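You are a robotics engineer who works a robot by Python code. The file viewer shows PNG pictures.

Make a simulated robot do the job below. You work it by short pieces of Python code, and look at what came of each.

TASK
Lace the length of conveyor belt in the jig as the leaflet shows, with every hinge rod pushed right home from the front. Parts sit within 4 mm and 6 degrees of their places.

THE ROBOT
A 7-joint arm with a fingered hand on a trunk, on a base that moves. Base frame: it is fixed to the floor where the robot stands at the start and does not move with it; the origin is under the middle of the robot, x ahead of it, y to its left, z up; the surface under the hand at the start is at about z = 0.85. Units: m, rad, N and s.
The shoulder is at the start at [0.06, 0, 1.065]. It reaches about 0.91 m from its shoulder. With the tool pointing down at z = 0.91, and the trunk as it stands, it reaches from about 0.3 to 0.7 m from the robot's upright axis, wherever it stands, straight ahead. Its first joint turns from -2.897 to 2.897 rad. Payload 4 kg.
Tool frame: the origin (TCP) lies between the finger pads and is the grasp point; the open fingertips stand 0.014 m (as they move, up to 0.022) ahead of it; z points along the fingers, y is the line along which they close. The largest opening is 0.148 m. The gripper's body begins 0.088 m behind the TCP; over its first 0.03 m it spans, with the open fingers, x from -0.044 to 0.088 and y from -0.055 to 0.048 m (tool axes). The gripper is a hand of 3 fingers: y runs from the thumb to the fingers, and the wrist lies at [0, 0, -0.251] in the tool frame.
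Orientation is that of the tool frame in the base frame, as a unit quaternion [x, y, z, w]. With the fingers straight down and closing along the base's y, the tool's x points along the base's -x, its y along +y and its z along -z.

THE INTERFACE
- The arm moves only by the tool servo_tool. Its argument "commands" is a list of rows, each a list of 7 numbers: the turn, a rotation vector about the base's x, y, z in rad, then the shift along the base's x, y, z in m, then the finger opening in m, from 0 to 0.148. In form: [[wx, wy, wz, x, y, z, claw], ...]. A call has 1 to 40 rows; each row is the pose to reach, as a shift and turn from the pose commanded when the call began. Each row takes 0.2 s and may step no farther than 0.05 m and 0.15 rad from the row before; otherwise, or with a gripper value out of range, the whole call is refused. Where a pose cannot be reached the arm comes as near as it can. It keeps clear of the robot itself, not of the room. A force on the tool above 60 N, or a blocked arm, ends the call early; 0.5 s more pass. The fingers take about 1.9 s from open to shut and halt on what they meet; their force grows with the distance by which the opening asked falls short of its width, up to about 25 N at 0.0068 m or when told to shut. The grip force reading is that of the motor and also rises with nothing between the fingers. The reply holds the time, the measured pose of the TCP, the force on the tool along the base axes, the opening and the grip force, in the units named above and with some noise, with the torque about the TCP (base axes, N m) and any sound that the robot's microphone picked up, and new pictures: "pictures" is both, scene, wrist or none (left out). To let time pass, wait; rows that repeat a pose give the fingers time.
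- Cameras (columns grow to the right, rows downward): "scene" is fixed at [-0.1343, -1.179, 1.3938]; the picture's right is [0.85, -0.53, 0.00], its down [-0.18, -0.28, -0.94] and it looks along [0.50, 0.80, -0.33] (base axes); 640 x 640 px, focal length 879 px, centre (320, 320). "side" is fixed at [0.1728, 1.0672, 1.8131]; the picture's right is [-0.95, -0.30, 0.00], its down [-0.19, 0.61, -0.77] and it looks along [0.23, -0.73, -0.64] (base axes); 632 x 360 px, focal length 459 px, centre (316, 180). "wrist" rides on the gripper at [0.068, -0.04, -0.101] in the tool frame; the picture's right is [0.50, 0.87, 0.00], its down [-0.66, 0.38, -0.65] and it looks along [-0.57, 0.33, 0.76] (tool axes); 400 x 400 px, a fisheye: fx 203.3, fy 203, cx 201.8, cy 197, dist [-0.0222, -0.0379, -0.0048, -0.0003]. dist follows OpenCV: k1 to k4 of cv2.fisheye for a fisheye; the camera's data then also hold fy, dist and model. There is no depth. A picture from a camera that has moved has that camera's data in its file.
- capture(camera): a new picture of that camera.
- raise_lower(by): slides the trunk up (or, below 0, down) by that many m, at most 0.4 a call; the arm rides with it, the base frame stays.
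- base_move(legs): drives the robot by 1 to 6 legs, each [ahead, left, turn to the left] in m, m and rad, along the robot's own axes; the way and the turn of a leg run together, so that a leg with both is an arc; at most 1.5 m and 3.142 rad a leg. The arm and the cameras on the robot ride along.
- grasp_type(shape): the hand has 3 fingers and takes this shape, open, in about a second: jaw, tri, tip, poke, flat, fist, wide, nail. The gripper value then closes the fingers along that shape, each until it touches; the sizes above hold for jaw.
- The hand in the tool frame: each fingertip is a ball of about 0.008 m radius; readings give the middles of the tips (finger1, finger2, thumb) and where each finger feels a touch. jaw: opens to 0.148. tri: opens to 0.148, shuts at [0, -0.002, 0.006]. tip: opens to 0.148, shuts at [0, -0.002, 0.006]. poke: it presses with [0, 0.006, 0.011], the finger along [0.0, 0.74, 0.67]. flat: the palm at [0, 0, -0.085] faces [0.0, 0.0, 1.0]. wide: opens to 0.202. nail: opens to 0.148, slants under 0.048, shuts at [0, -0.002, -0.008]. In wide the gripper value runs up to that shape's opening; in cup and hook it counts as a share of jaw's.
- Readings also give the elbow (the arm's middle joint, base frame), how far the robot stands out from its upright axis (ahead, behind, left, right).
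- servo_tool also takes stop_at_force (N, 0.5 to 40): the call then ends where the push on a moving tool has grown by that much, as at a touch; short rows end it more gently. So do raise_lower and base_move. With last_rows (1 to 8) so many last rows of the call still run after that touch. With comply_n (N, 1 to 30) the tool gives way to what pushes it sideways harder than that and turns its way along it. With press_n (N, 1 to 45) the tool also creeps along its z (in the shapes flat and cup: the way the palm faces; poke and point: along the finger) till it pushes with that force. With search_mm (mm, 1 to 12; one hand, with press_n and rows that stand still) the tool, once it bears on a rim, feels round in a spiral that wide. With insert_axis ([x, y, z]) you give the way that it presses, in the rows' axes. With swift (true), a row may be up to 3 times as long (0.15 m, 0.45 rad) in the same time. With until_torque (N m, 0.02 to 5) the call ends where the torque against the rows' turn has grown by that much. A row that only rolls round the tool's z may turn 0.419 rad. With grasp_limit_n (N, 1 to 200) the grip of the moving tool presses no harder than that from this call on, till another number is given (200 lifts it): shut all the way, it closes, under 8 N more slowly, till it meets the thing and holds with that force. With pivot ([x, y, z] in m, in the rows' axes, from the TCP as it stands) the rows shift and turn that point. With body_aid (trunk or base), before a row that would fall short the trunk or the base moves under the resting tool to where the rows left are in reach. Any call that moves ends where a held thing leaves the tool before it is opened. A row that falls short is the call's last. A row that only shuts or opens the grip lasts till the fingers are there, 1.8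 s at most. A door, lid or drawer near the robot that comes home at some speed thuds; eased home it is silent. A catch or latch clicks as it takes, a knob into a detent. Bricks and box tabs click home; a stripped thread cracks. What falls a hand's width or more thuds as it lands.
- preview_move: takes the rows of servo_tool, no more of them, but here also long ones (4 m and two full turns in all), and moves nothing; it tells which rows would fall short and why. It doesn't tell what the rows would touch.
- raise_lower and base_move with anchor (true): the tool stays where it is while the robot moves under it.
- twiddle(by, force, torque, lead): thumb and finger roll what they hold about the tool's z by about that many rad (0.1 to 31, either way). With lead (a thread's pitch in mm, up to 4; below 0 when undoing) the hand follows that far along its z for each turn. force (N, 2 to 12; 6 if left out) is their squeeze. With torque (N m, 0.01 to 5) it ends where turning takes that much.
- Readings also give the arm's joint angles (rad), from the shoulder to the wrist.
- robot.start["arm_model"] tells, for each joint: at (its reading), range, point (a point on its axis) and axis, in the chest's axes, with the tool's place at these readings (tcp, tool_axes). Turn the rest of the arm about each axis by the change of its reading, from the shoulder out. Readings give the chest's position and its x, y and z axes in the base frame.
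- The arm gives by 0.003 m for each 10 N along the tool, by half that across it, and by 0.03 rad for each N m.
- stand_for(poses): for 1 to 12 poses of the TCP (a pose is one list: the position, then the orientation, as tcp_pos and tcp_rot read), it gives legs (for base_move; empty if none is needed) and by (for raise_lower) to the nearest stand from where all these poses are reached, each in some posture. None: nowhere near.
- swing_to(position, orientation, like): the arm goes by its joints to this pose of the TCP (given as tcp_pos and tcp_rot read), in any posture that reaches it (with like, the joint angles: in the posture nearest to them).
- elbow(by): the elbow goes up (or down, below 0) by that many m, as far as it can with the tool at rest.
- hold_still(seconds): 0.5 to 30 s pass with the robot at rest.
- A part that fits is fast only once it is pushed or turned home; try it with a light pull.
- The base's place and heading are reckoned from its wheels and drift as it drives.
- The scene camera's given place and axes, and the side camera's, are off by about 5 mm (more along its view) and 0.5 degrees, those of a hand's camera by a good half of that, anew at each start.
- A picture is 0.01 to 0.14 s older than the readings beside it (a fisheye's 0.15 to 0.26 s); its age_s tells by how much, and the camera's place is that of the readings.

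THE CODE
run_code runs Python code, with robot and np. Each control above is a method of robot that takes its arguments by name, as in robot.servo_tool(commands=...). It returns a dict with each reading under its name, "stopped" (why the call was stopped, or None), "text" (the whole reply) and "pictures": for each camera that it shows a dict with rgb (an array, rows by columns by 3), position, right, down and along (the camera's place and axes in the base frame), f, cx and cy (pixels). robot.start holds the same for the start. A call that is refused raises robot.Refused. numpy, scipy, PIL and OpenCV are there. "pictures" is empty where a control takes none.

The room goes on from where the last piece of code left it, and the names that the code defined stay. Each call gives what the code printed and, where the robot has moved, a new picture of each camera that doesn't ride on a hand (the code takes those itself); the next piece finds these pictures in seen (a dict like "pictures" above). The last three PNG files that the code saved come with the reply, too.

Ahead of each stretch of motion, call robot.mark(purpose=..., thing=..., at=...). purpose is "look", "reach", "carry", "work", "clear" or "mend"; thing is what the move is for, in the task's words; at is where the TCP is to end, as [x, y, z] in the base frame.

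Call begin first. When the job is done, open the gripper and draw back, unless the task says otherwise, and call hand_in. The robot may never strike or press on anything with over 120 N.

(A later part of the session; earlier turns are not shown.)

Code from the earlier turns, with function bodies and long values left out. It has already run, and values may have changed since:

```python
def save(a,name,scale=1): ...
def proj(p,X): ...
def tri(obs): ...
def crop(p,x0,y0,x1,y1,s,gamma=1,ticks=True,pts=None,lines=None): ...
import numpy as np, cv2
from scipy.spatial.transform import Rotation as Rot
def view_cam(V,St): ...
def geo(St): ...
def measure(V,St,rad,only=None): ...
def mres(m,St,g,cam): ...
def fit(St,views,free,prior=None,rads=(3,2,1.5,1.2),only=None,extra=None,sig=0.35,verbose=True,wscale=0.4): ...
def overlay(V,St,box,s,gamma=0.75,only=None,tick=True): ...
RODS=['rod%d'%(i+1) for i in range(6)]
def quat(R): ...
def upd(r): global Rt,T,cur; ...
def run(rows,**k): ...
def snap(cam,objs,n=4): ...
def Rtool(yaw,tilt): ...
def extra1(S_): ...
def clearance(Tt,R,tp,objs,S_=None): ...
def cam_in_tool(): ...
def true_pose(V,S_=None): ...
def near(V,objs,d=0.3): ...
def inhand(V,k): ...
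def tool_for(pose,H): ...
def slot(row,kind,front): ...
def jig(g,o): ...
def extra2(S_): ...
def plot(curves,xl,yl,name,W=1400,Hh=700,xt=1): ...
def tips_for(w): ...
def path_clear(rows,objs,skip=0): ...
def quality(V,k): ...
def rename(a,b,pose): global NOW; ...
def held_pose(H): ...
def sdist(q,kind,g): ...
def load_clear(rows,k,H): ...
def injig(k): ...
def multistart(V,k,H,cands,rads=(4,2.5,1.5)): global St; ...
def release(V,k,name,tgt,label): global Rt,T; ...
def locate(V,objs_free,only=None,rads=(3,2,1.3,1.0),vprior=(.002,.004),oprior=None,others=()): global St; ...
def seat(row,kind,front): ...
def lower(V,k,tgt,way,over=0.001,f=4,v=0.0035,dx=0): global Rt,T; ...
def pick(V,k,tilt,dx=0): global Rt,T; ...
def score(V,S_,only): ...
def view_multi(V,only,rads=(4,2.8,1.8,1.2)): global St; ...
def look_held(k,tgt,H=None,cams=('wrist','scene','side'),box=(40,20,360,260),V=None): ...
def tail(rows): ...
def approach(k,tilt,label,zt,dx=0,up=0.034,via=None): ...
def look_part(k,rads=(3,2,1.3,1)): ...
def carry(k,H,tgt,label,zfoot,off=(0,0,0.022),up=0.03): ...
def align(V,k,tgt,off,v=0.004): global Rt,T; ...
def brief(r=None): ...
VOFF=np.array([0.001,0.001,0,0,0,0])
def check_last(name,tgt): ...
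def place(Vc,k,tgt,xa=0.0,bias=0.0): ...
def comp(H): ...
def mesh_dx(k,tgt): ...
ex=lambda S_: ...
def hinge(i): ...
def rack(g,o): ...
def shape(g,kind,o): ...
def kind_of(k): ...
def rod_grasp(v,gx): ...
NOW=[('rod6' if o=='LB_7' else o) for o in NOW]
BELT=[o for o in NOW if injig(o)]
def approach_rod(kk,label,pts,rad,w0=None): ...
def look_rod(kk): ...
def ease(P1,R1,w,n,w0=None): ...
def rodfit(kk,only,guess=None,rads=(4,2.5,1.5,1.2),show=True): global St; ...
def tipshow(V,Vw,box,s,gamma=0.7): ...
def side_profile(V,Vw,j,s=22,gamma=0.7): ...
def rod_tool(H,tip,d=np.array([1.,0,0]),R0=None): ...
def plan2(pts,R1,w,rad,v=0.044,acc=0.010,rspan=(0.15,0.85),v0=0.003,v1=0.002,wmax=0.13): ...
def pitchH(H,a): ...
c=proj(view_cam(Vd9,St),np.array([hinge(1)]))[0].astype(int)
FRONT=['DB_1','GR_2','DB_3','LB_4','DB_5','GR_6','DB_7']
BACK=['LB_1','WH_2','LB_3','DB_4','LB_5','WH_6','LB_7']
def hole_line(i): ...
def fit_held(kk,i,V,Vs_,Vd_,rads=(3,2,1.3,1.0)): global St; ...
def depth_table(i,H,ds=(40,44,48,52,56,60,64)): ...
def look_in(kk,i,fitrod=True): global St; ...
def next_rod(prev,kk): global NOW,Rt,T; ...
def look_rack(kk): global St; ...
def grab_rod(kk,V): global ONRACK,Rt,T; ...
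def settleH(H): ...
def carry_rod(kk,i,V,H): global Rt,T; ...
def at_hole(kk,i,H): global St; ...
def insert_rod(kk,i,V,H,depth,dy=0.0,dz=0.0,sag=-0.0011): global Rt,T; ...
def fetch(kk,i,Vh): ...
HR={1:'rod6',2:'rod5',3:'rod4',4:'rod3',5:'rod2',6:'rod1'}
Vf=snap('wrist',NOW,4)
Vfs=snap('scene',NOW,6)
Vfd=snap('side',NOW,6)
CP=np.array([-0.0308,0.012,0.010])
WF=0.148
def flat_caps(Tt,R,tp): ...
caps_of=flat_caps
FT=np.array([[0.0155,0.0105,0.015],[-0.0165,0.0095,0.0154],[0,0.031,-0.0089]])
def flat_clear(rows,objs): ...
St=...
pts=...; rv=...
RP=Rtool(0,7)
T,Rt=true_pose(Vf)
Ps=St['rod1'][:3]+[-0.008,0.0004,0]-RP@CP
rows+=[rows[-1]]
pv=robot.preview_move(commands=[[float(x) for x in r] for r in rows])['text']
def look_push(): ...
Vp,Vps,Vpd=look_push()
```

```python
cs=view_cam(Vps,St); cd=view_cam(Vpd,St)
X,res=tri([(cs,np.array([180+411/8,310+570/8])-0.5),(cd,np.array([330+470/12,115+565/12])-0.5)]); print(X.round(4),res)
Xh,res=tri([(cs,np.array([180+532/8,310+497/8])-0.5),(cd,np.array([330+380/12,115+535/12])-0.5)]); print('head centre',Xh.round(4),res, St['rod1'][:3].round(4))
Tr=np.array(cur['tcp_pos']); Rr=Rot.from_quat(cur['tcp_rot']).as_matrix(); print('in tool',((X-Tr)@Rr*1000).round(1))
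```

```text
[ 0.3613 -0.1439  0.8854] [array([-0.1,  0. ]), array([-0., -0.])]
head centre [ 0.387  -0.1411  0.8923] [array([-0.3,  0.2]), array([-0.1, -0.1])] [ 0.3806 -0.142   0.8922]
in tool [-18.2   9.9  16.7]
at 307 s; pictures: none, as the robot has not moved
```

```python
CP=np.array([-0.0295,0.0108,0.010]); XH=hinge(6)[0]-St['g_hl'][0]
def rd():
    global T,Rt
    T=np.array(cur['tcp_pos']); Rt=Rot.from_quat(cur['tcp_rot']).as_matrix()
def push_rod(i,over=0.004,f=8,**kw):
    rd(); kk=HR[i]; c=T+Rt@CP; h=hinge(i); x0=St[kk][0]; z0=St[kk][2]
    xs=list(np.arange(c[0]+0.004,XH-0.006,0.005)); xs+=list(np.arange(xs[-1]+0.003,XH+over+0.0019,0.002))
    rows=[]
    for x in xs:
        a=min(1,(x-c[0])/0.008); u=np.clip((x-x0)/0.05,0,1); zt=z0+(h[2]-0.0012-z0)*(1-(1-u)**2)
        rows.append([0,0,0,x-c[0],(h[1]-0.0003-c[1])*a,(zt-c[2])*a,WF])
    print(len(rows),'rows from',c.round(4),'to',round(xs[-1],4),flat_clear(rows,[o for o in NOW if o not in[HR[j] for j in range(i,7)]]))
    robot.mark(purpose='work',thing='hinge rod',at=(T+rows[-1][3:6]).tolist())
    run(rows+[rows[-1]]*2,stop_at_force=f,**kw); rd()
    print('push point past home (mm)',round(((T+Rt@CP)[0]-XH)*1000,1)); print(cur['text'][:520])
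def show_hinge(i):
    Vs_=snap('scene',NOW,8); Vd_=snap('side',NOW,8); V=snap('wrist',NOW,4)
    St[HR[i]]=np.r_[XH,hinge(i)[1:]-[0,0.0005],0,0,0]
    c=proj(view_cam(Vs_,St),np.array([hinge(i)]))[0].astype(int)
    save(overlay(Vs_,St,(c[0]-45,c[1]-35,c[0]+35,c[1]+25),12,only=[HR[i],FRONT[i-1],FRONT[i]]),'a.png')
    c=proj(view_cam(Vd_,St),np.array([hinge(i)]))[0].astype(int)
    save(crop(Vd_['p'],c[0]-40,c[1]-30,c[0]+40,c[1]+30,12),'b.png')
    save(crop(V['p'],60,130,290,330,4),'c.png'); return V,Vs_,Vd_
push_rod(6)
Vq,Vqs,Vqd=show_hinge(6)
```

```text
28 rows from [ 0.3717 -0.1429  0.8934] to 0.4937 {'jig': -0.2, 'GR_6': 3.3, 'DB_7': 8.7}
t 312.9 tcp [0.462, -0.1525, 0.9012] eul [-0.2 -6.9  0.2] F [-0.9, 0.3, -1.3] w 0.142 g 0.1 stop None ['mean force: [0.08, 0.05, 0.19]']
push point past home (mm) 3.3
time_s: 312.9
tcp_pos: [0.462, -0.1525, 0.9012]
tcp_rot: [-0.002, 0.998, -0.002, 0.06]
contact_force: [-0.9, 0.3, -1.3]
mean force: [0.08, 0.05, 0.19]
ft_torque: [-0.02, 0.04, -0.02]
gripper_width: 0.142
grasp_force: 0.1
shape: flat
fingertips: [[0.0128, 0.0114, 0.0147], [-0.0152, 0.0077, 0.0147], [0.0004, 0.034, -0.0098]]
joint angles: [-0.061, 0.333, -0.297, 2.117, 0.208, 0.599, -1.946]
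elbow: [0.2047, -0.0792, 1.3712]
joints allow a turn about the tool's z of: [5.76, -2.269]
trunk travel left (down, up): [-0.5,
at 313 s; pictures: scene, side, a.png, b.png, c.png
```

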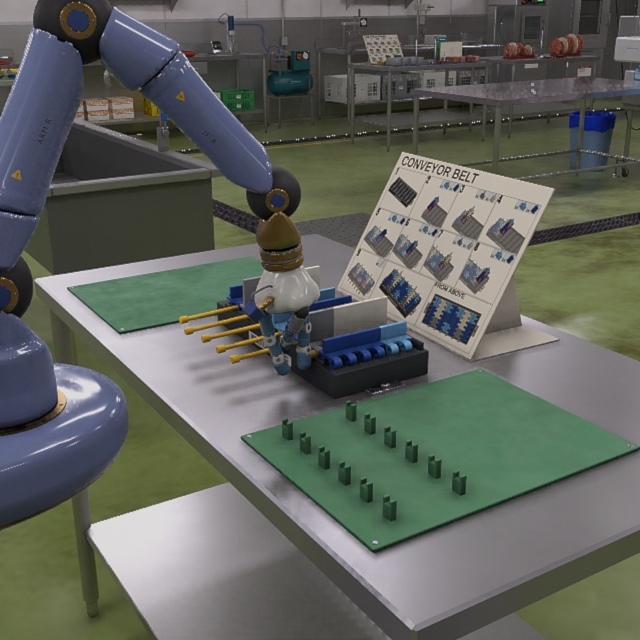

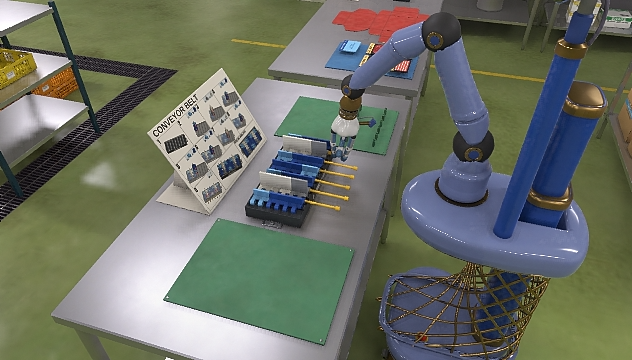

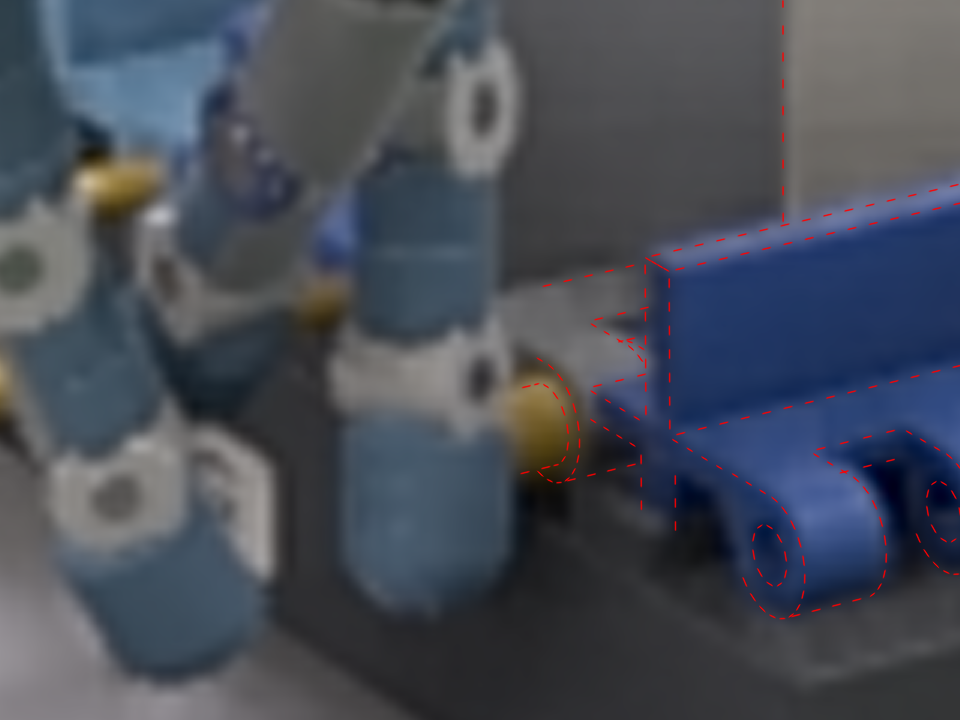

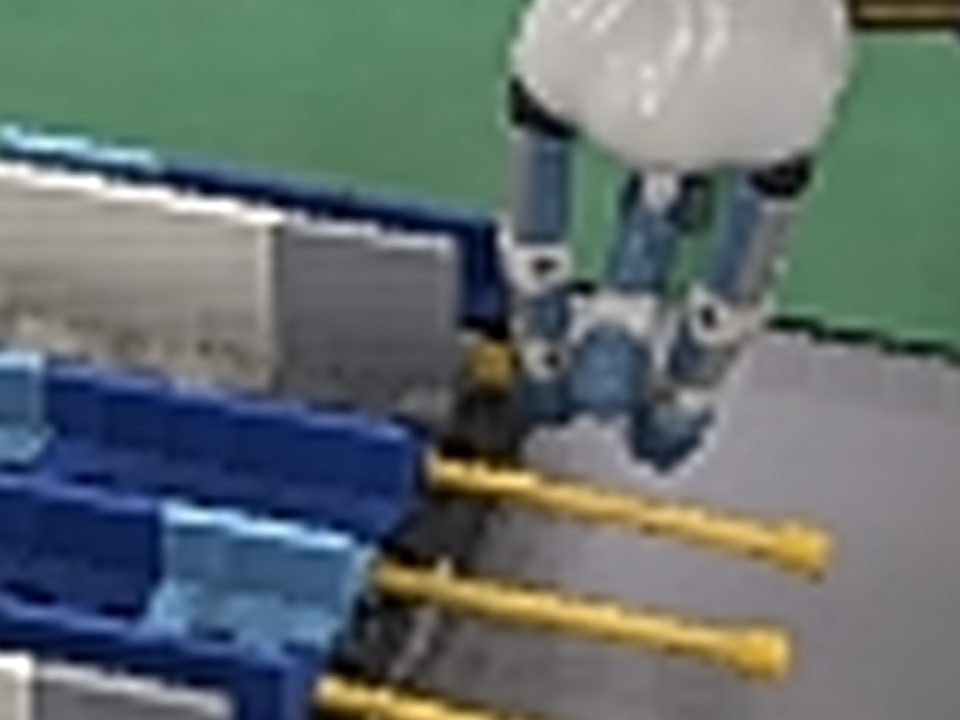

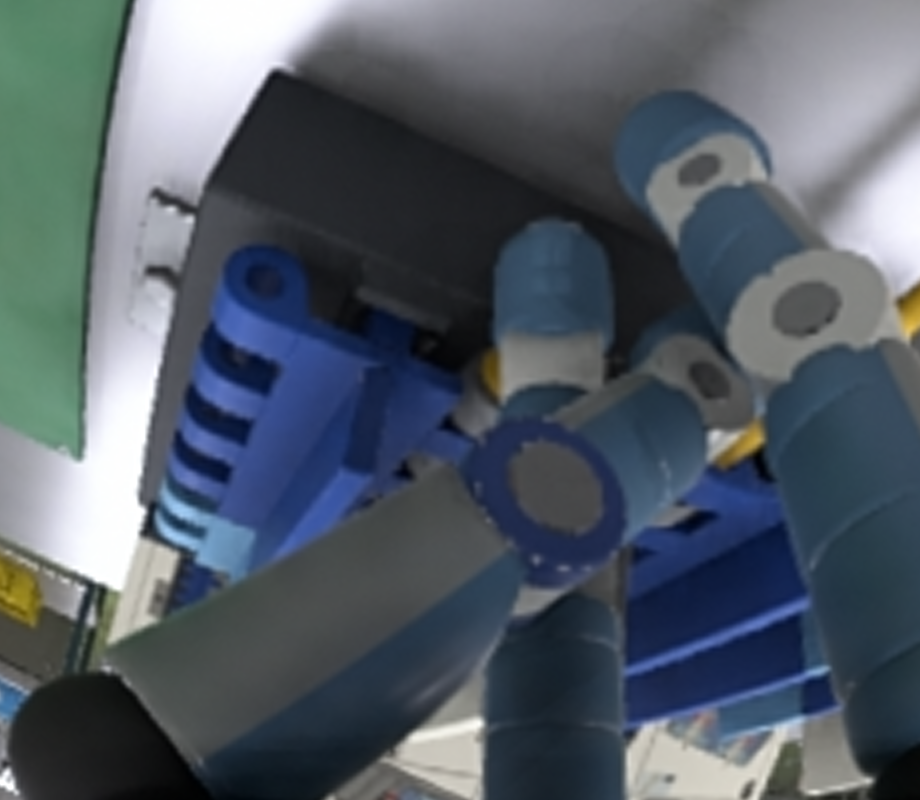

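```python
rd(); x_before=T[0]
robot.mark(purpose='work',thing='hinge rod',at=(T+[0.004,0,0]).tolist())
run([[0,0,0,d_/1000,0,0,WF] for d_ in(1,2,3,4,5,6,6,6)],stop_at_force=6); rd()
print('moved',round((T[0]-x_before)*1000,1),'push point past home',round(((T+Rt@CP)[0]-XH)*1000,1)); print(cur['text'][:560])
Vq,Vqs,Vqd=show_hinge(6)
```

```text
t 315.0 tcp [0.4673, -0.1519, 0.9012] eul [-0.1 -6.9  0.4] F [-5.7, 0.5, 1.1] w 0.142 g 0.0 stop None ['mean force: [-4.58, 0.1, 1.2]', 'touch: [-, [-0.0241, 0.0106, 0.0007], -]']
moved 5.3 push point past home 8.6
time_s: 315.0
tcp_pos: [0.4673, -0.1519, 0.9012]
tcp_rot: [-0.003, 0.998, -0.001, 0.06]
contact_force: [-5.7, 0.5, 1.1]
mean force: [-4.58, 0.1, 1.2]
ft_torque: [0.0, -0.04, 0.1]
gripper_width: 0.142
grasp_force: 0.0
shape: flat
fingertips: [[0.0128, 0.0114, 0.0147], [-0.0112, 0.0072, 0.0141], [-0.0004, 0.0331, -0.0102]]
touch: [-, [-0.0241, 0.0106, 0.0007], -]
joint angles: [-0.059, 0.346, -0.291, 2.094, 0.211, 0.609, -1.946]
elbow: [0.2094, -0.0823, 1.3703]
joints allow a turn about the tool's z of: [5.76, -2.269]
trunk travel left (down, up): [-0.5, 0
at 315 s; pictures: scene, side, a.png, b.png, c.png
```

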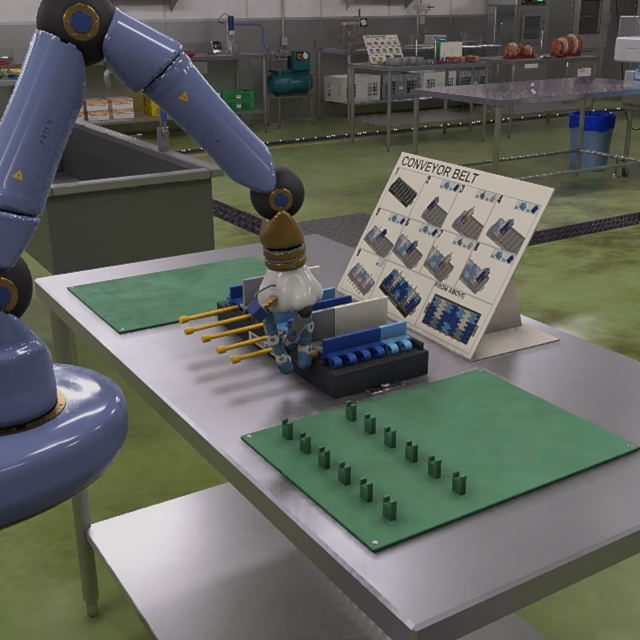

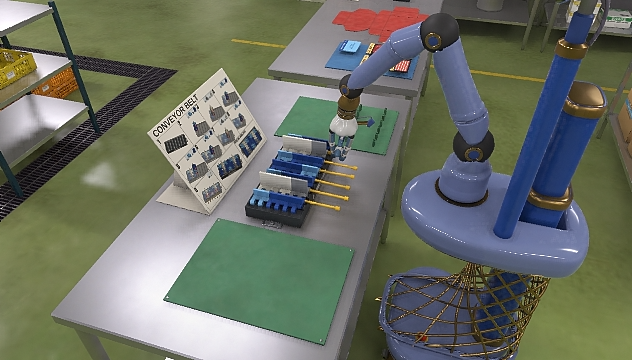

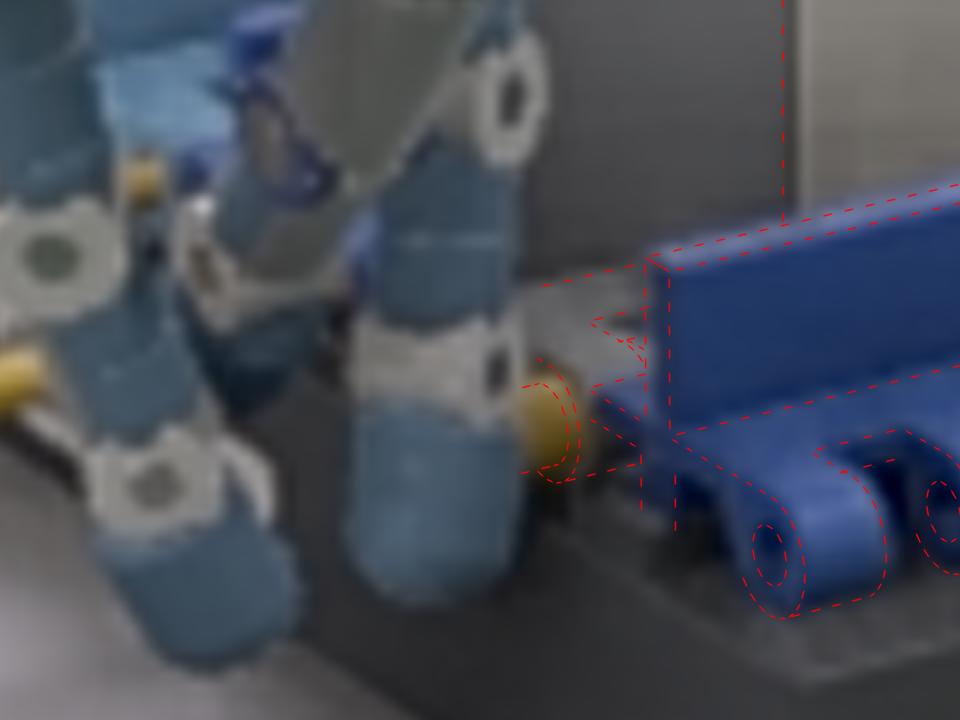

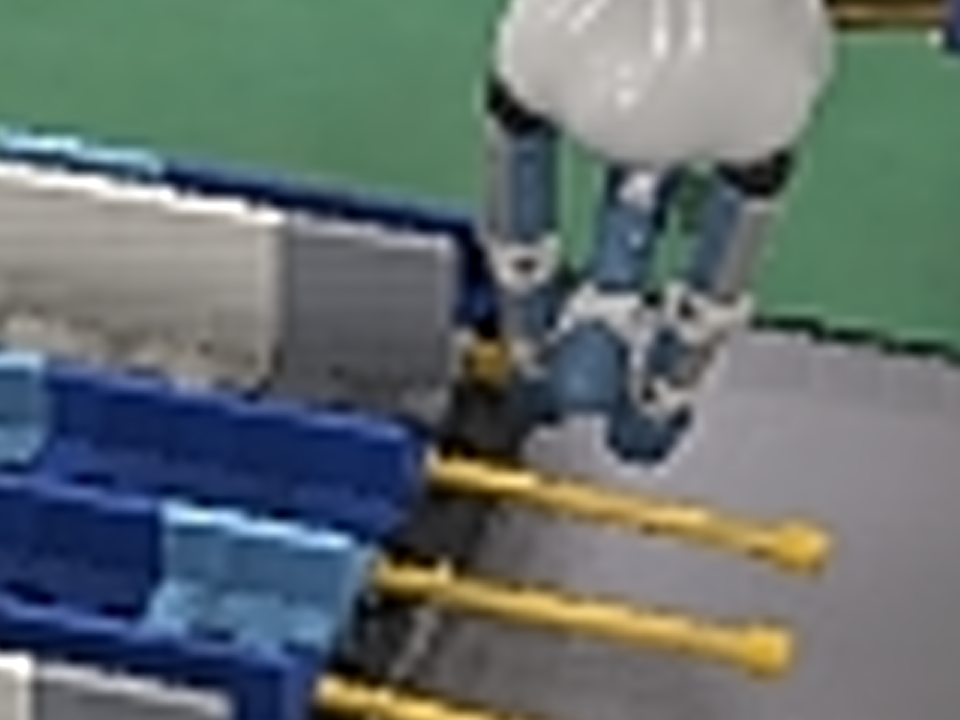

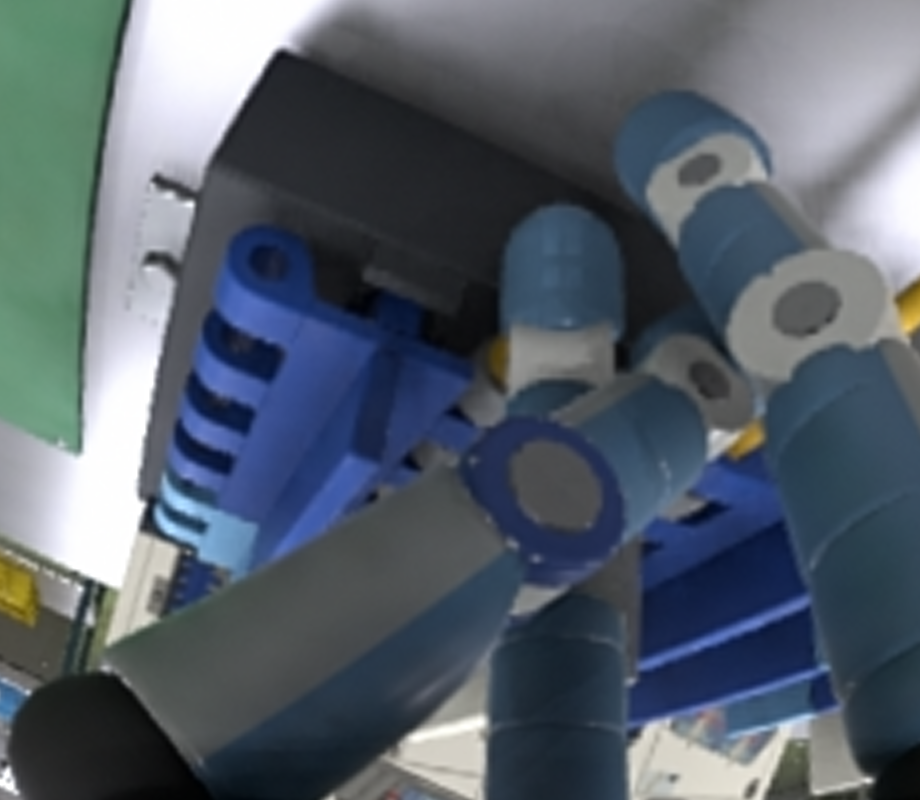

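```python
CP=np.array([-0.0272,0.0106,0.007])
def to_head(i,gap=0.007):
    rd(); c=T+Rt@CP; kk=HR[i]; e=np.r_[St[kk][0]-gap,hinge(i)[1]-0.0003,St[kk][2]+0.0008]
    off=-RP@CP
    pts=[np.r_[e[0]-0.004,c[1]+0.004,e[2]]+off,e+[-0.003,-0.006,0]+off,e+off]
    rows=plan2(pts,RP,WF,rad=[0.028,0.005],v=0.036,acc=0.009)
    cl=flat_clear(rows,[o for o in NOW if o not in[HR[j] for j in range(i+1,7)]+['jig']+BELT]); print(len(rows),'rows',cl)
    assert min(list(cl.values())+[9])>1.5
    pv=robot.preview_move(commands=[[float(x) for x in r] for r in rows])['text']; assert pv.startswith('every row'),pv
    robot.mark(purpose='reach',thing='head of the hinge rod',at=(e+off).tolist())
    run(rows+[rows[-1]]); rd(); print('push point - head',((T+Rt@CP-St[kk][:3])*1000).round(1),cur['fingertips'])
to_head(5)
Vp,Vps,Vpd=look_push()
St['rod1'][0]=XH+0.001
c=proj(view_cam(Vps,St),np.array([hinge(6)]))[0].astype(int)
save(crop(Vps['p'],c[0]-110,c[1]-45,c[0]+30,c[1]+35,7),'a.png')
save(overlay(Vps,St,(c[0]-25,c[1]-20,c[0]+25,c[1]+20),19,only=['rod1','GR_6','DB_7']),'b.png')
save(crop(Vp['p'],80,160,290,330,4),'c.png')
```

```text
9 rows {'rod2': 0.9}
Traceback (most recent call last):
  File "code121", line 12, in <module>
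    to_head(5)
    ~~~~~~~^^^
  File "code121", line 8, in to_head
    assert min(list(cl.values())+[9])>1.5
           ^^^^^^^^^^^^^^^^^^^^^^^^^^^^^^
AssertionError
at 315 s; pictures: none, as the robot has not moved
```

```python
def to_head(i,gap=0.009):
    rd(); c=T+Rt@CP; kk=HR[i]; e=np.r_[St[kk][0]-gap,hinge(i)[1]-0.0003,St[kk][2]+0.0008]
    off=-RP@CP
    pts=[np.r_[e[0]-0.005,c[1]+0.003,e[2]]+off,e+[-0.003,-0.004,0]+off,e+off]
    rows=plan2(pts,RP,WF,rad=[0.028,0.004],v=0.036,acc=0.009)
    cl=flat_clear(rows,[o for o in NOW if o not in[HR[j] for j in range(i+1,7)]+['jig']+BELT]); print(len(rows),'rows',cl)
    assert min(list(cl.values())+[9])>1.5
    pv=robot.preview_move(commands=[[float(x) for x in r] for r in rows])['text']; assert pv.startswith('every row'),pv
    robot.mark(purpose='reach',thing='head of the hinge rod',at=(e+off).tolist())
    run(rows+[rows[-1]]); rd(); print('push point - head',((T+Rt@CP-St[kk][:3])*1000).round(1),cur['fingertips'])
to_head(5)
Vp,Vps,Vpd=look_push()
St['rod1'][0]=XH+0.001
c=proj(view_cam(Vps,St),np.array([hinge(6)]))[0].astype(int)
save(crop(Vps['p'],c[0]-110,c[1]-45,c[0]+30,c[1]+35,7),'a.png')
save(overlay(Vps,St,(c[0]-25,c[1]-20,c[0]+25,c[1]+20),19,only=['rod1','GR_6','DB_7']),'b.png')
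save(crop(Vp['p'],80,160,290,330,4),'c.png')
```

```text
9 rows {'rod2': 2.8}
t 317.2 tcp [0.3541, -0.102, 0.896] eul [-0.1 -7.1 -0.2] F [0.4, -0.2, 0.0] w 0.142 g 0.0 stop None []
push point - head [-7.1 -2.2 -0.1] [[0.0128, 0.0114, 0.0147], [-0.0158, 0.0078, 0.0155], [-0.0004, 0.0331, -0.0102]]
view [513, 512, 511, 511] [ 2.2  2.  -1.1  1.5 -2.7 -0.6]
true [ 0.3557 -0.1003  0.8944] push point [ 0.3836 -0.0898  0.8909] tips [[0.0128, 0.0114, 0.0147], [-0.0158, 0.0078, 0.0155], [-0.0004, 0.0331, -0.0102]]
at 317 s; pictures: scene, side, a.png, b.png, c.png
```

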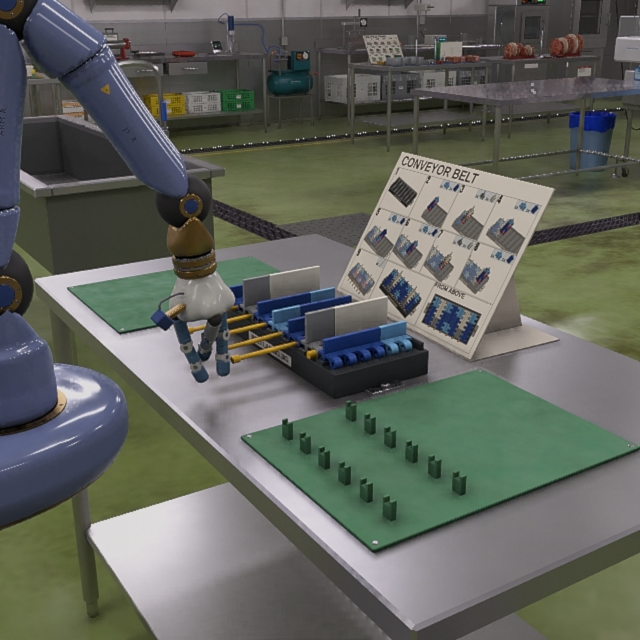

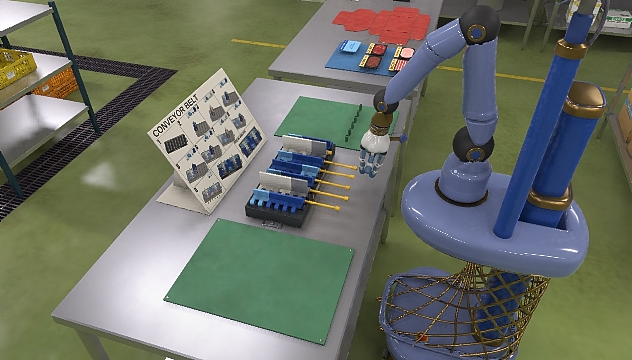

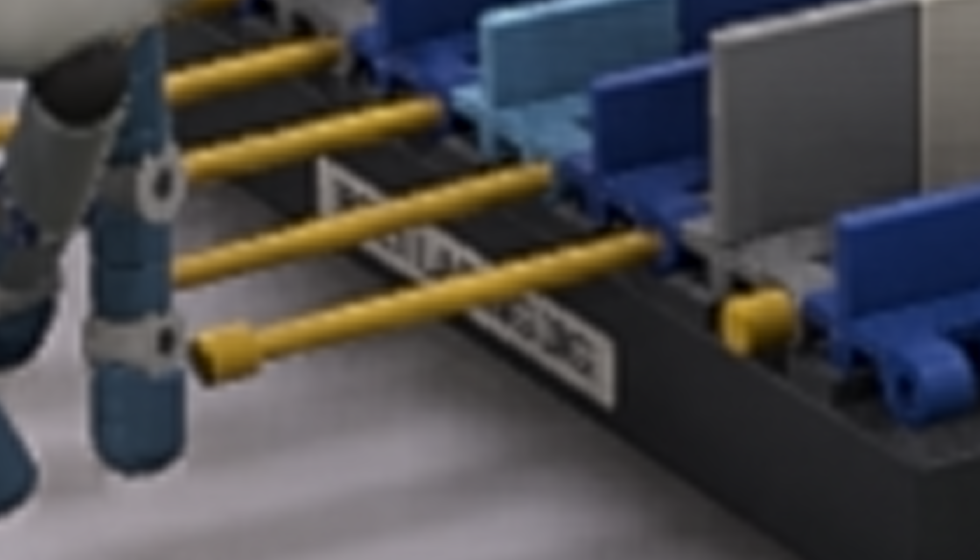

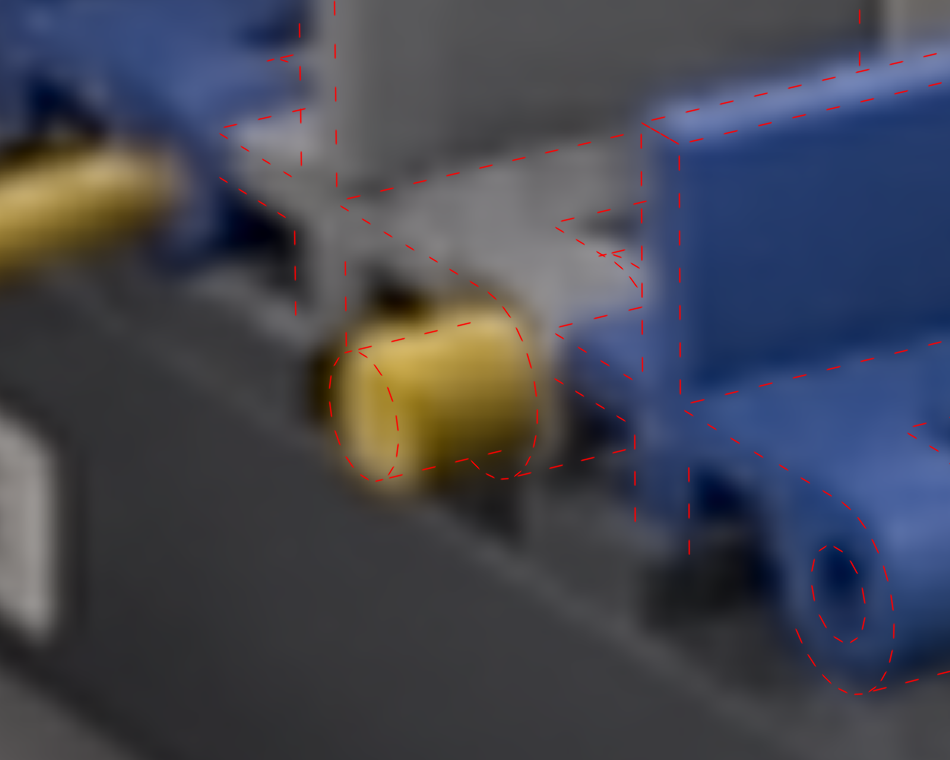

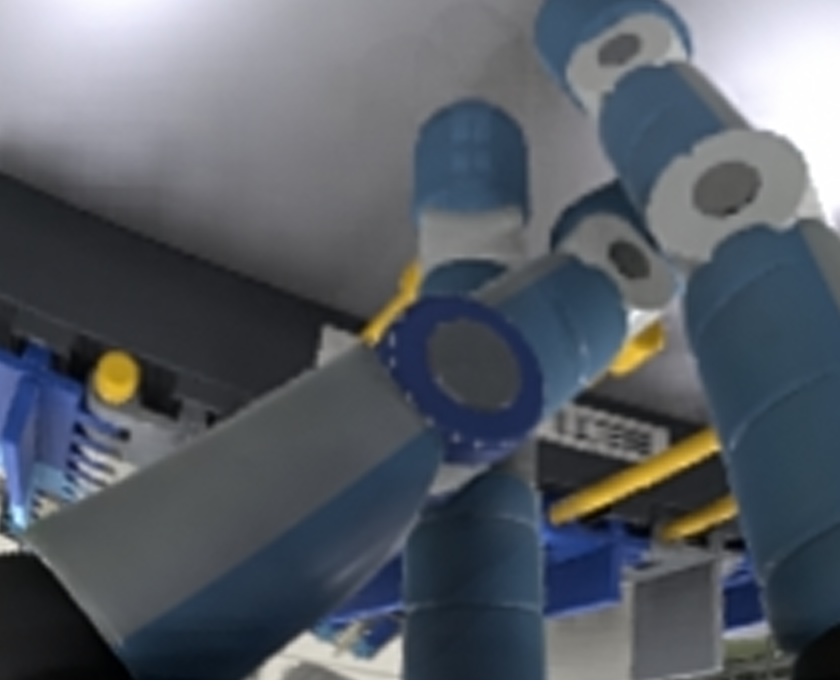

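```python
CP=np.array([-0.0268,0.0106,0.010])
def push_rod(i,over=0.0075,f=6):
    rd(); kk=HR[i]; c=T+Rt@CP; h=hinge(i); x0=St[kk][0]; z0=St[kk][2]
    n=int(np.ceil((XH-0.002-c[0]-0.004)/0.005)); xs=list(np.linspace(c[0]+0.004,XH-0.002,n+1))+[XH+0.0012,XH+0.0036,XH+0.0056,XH+over]
    rows=[]
    for x in xs:
        a=min(1,(x-c[0])/0.006); u=np.clip((x-x0)/0.05,0,1); zt=z0+(h[2]-0.0012-z0)*(1-(1-u)**2)
        rows.append([0,0,0,x-c[0],(h[1]-0.0006-c[1])*a,(zt-c[2])*a,WF])
    robot.mark(purpose='work',thing='hinge rod',at=(T+rows[-1][3:6]).tolist())
    run(rows+[rows[-1]]*2,stop_at_force=f); rd()
    print('push point past home (mm)',round(((T+Rt@CP)[0]-XH)*1000,1),cur['fingertips'][1],[l for l in cur['text'].split('\n') if 'sound' in l or 'stop' in l])
push_rod(5)
Vq,Vqs,Vqd=show_hinge(5)
```

```text
t 323.3 tcp [0.4675, -0.1024, 0.9018] eul [ 0.  -7.1 -0.1] F [-4.2, -1.0, 1.7] w 0.142 g 0.0 stop None ['mean force: [-3.32, -0.52, 0.6]', 'touch: [-, [-0.0237, 0.0102, 0.0025], -]']
push point past home (mm) 6.2 [-0.0114, 0.0061, 0.014] []
at 323 s; pictures: scene, side, a.png, b.png, c.png
```

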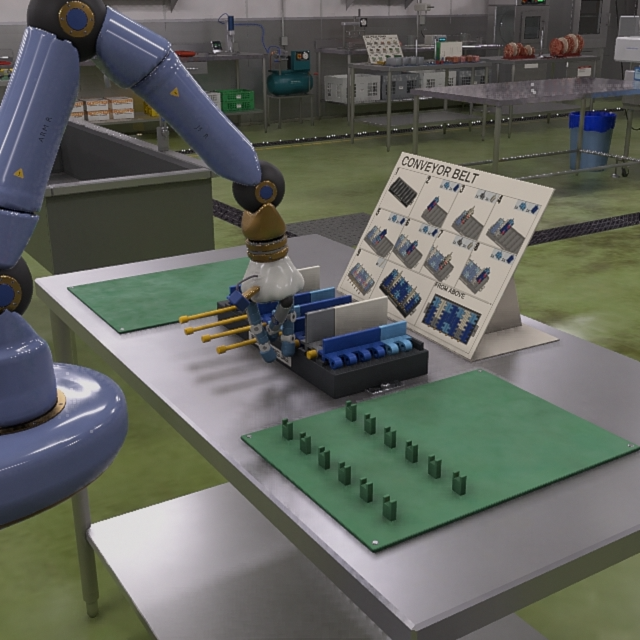

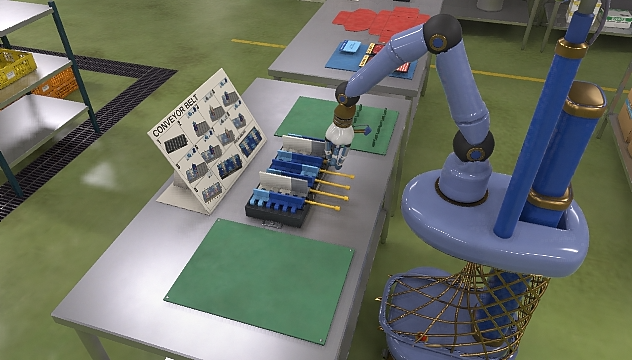

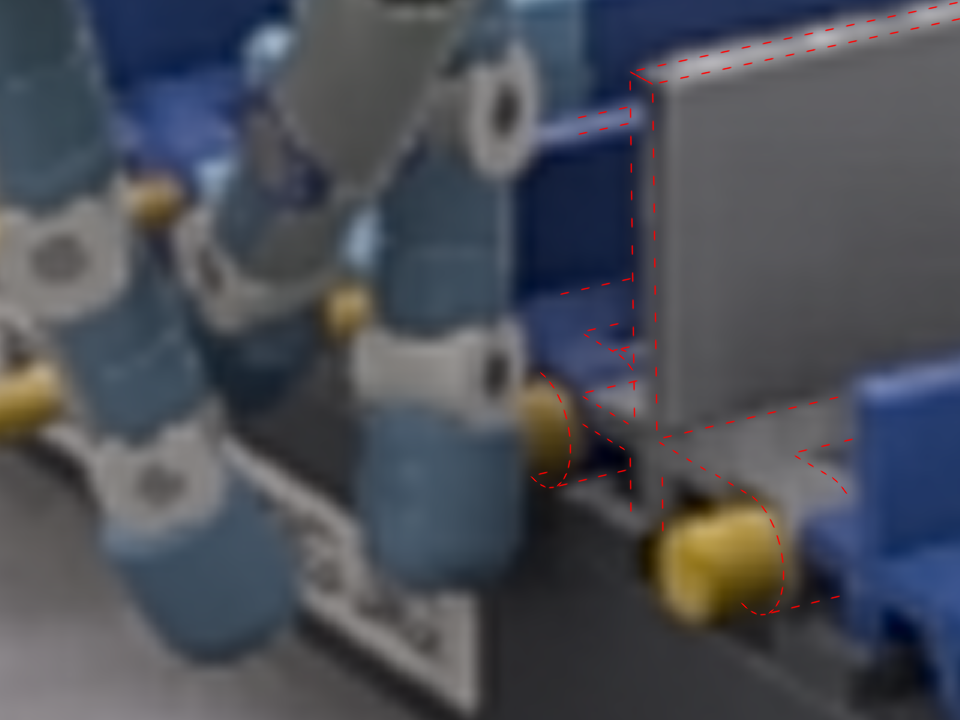

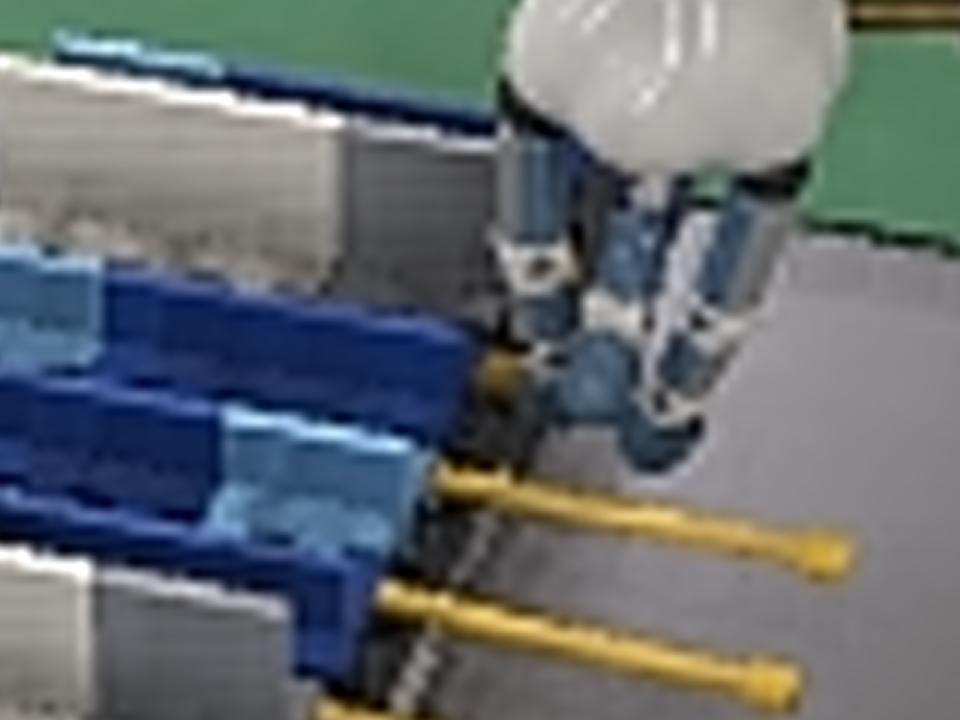

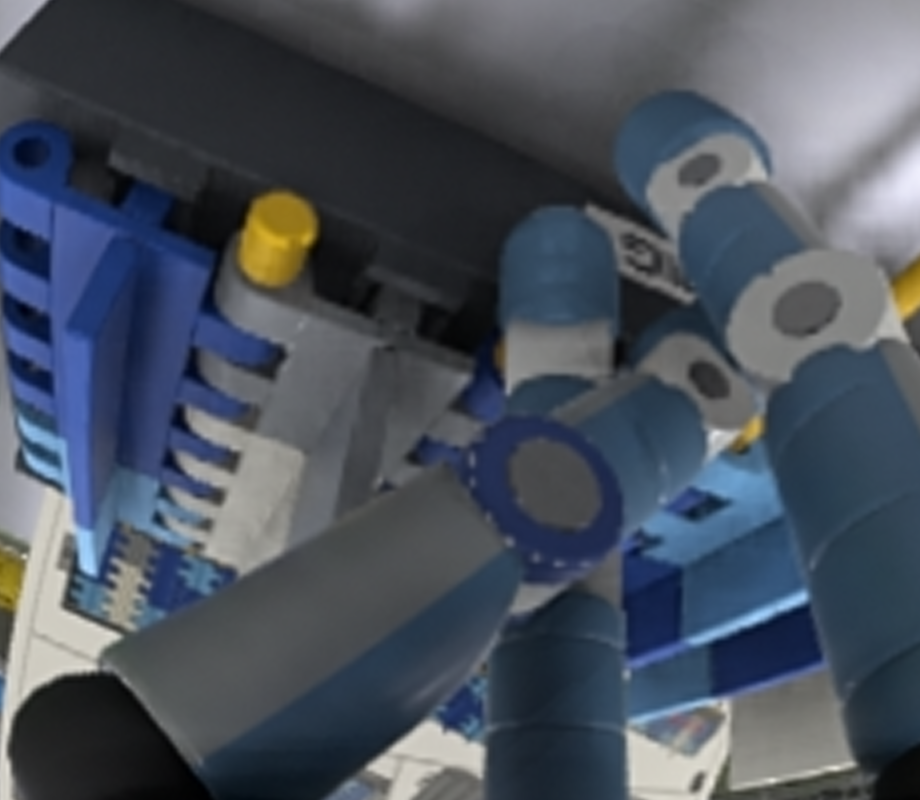

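```python
def gap_of(i,V,Vs_,Vd_,extra=()):
    global St
    kk=HR[i]; fm=FRONT[i-1]; ks=[fm,BACK[i-1],FRONT[i],BACK[i]]
    view_multi(V,BELT+['jig'])
    St[kk]=np.r_[XH+0.001,hinge(i)[1:]-[0,0.0005],0,0,0]
    for it in range(2):
        free={k_:[0,1,5] for k_ in ks}; free[kk]=[0,1,2]; free[V['id']]=range(6)
        pr={k_:(St[k_].copy(),[.0015]*3+[.008]*3) for k_ in ks+[kk]}; pr[V['id']]=(VOFF,[.0015]*3+[.004]*3)
        St,SD=fit(St,[V,Vs_,Vd_]+list(extra),free,pr,rads=(2,1.4,1),only=BELT+['jig',kk],verbose=False)
    half=0.0254 if fm[:2] in('GR','LB') else 0.0508
    face=St[fm][0]-half; print(f'hinge {i}: head face {St[kk][0]:.4f} module face {face:.4f} gap mm',round((face-St[kk][0]-St['g_hl'][0])*1000,2),'dy,dz',((St[kk][1:3]-hinge(i)[1:])*1000).round(1),quality(V,kk))
    c=proj(view_cam(V,St),np.array([hinge(i)]))[0].astype(int)
    a=overlay(V,St,(c[0]-30,c[1]-35,c[0]+30,c[1]+25),8,only=[kk]+ks); b=crop(V['p'],c[0]-30,c[1]-35,c[0]+30,c[1]+25,8)
    return np.concatenate([np.asarray(a),np.asarray(b)],1)
save(gap_of(6,Vq,Vqs,Vqd),'a.png')
```

```text
view [695, 694, 694, 686] [-1.1  0.2 -1.2  5.  -2.4 -1.2]
hinge 6: head face 0.4917 module face 0.5023 gap mm -1.57 dy,dz [ 0.2 -0.5] (19, 0.33, 0.53)
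at 323 s; pictures: a.png
```

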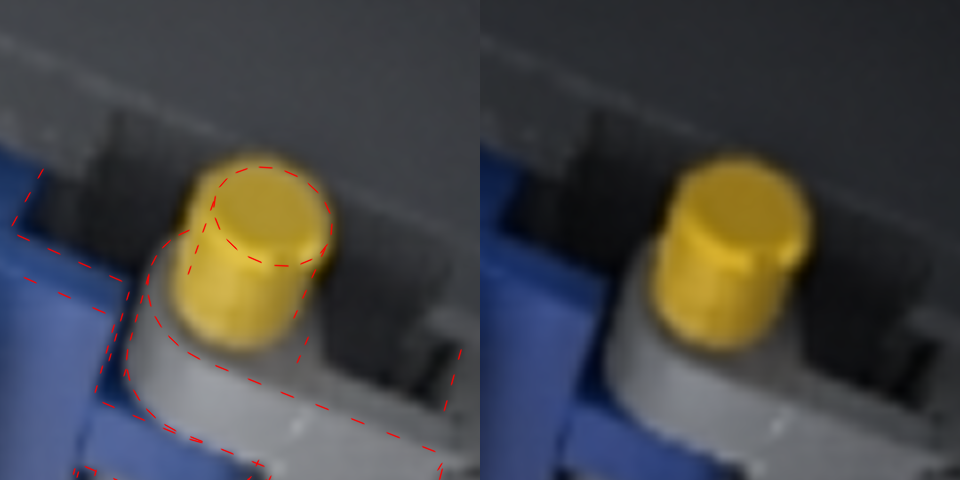

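```python
def check_behind(i):
    c=T+Rt@CP; d=(c-St[HR[i]][:3])*1000
    Vs_=snap('scene',NOW,6); Vd_=snap('side',NOW,6); old=St[HR[i]].copy()
    S_,_=fit(dict(St),[Vs_,Vd_],{HR[i]:[0,1,2,4,5]},{HR[i]:(old,[.002]*3+[.01]*3)},rads=(2,1.3,1),only=[HR[i]],verbose=False)
    m=measure(Vs_,S_,2.0,[HR[i]])[0]; r=mres(m,S_,geo(S_),view_cam(Vs_,S_)); q=float(np.mean(np.abs(r)<0.6))
    print('rod moved',((S_[HR[i]]-old)[:3]*1000).round(1),len(r),round(q,2))
    assert np.abs((S_[HR[i]]-old)[:3]).max()<0.003 and q>0.5 and abs(d[1])<4 and d[0]<-3
to_head(4); check_behind(4)
push_rod(4,over=0.008)
Vq,Vqs,Vqd=show_hinge(4)
```

```text
9 rows {'rod3': 3.2}
t 325.6 tcp [0.3516, -0.0491, 0.9009] eul [ 0.1 -6.9 -0.1] F [-0.6, -0.2, 0.6] w 0.142 g 0.1 stop None []
push point - head [-9.   2.6  1. ] [[0.0128, 0.0114, 0.0147], [-0.0165, 0.0083, 0.0153], [-0.0004, 0.0331, -0.0102]]
rod moved [ 0.7 -1.7 -1.1] 83 0.8
t 331.7 tcp [0.4674, -0.0518, 0.9026] eul [ 0.2 -6.9 -0.1] F [-4.9, -1.2, 1.5] w 0.142 g 0.0 stop None ['mean force: [-2.51, -0.48, 1.27]', 'touch: [-, [-0.0229, 0.01, 0.0018], -]']
push point past home (mm) 6.1 [-0.0103, 0.0058, 0.0128] []
at 332 s; pictures: scene, side, a.png, b.png, c.png
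```

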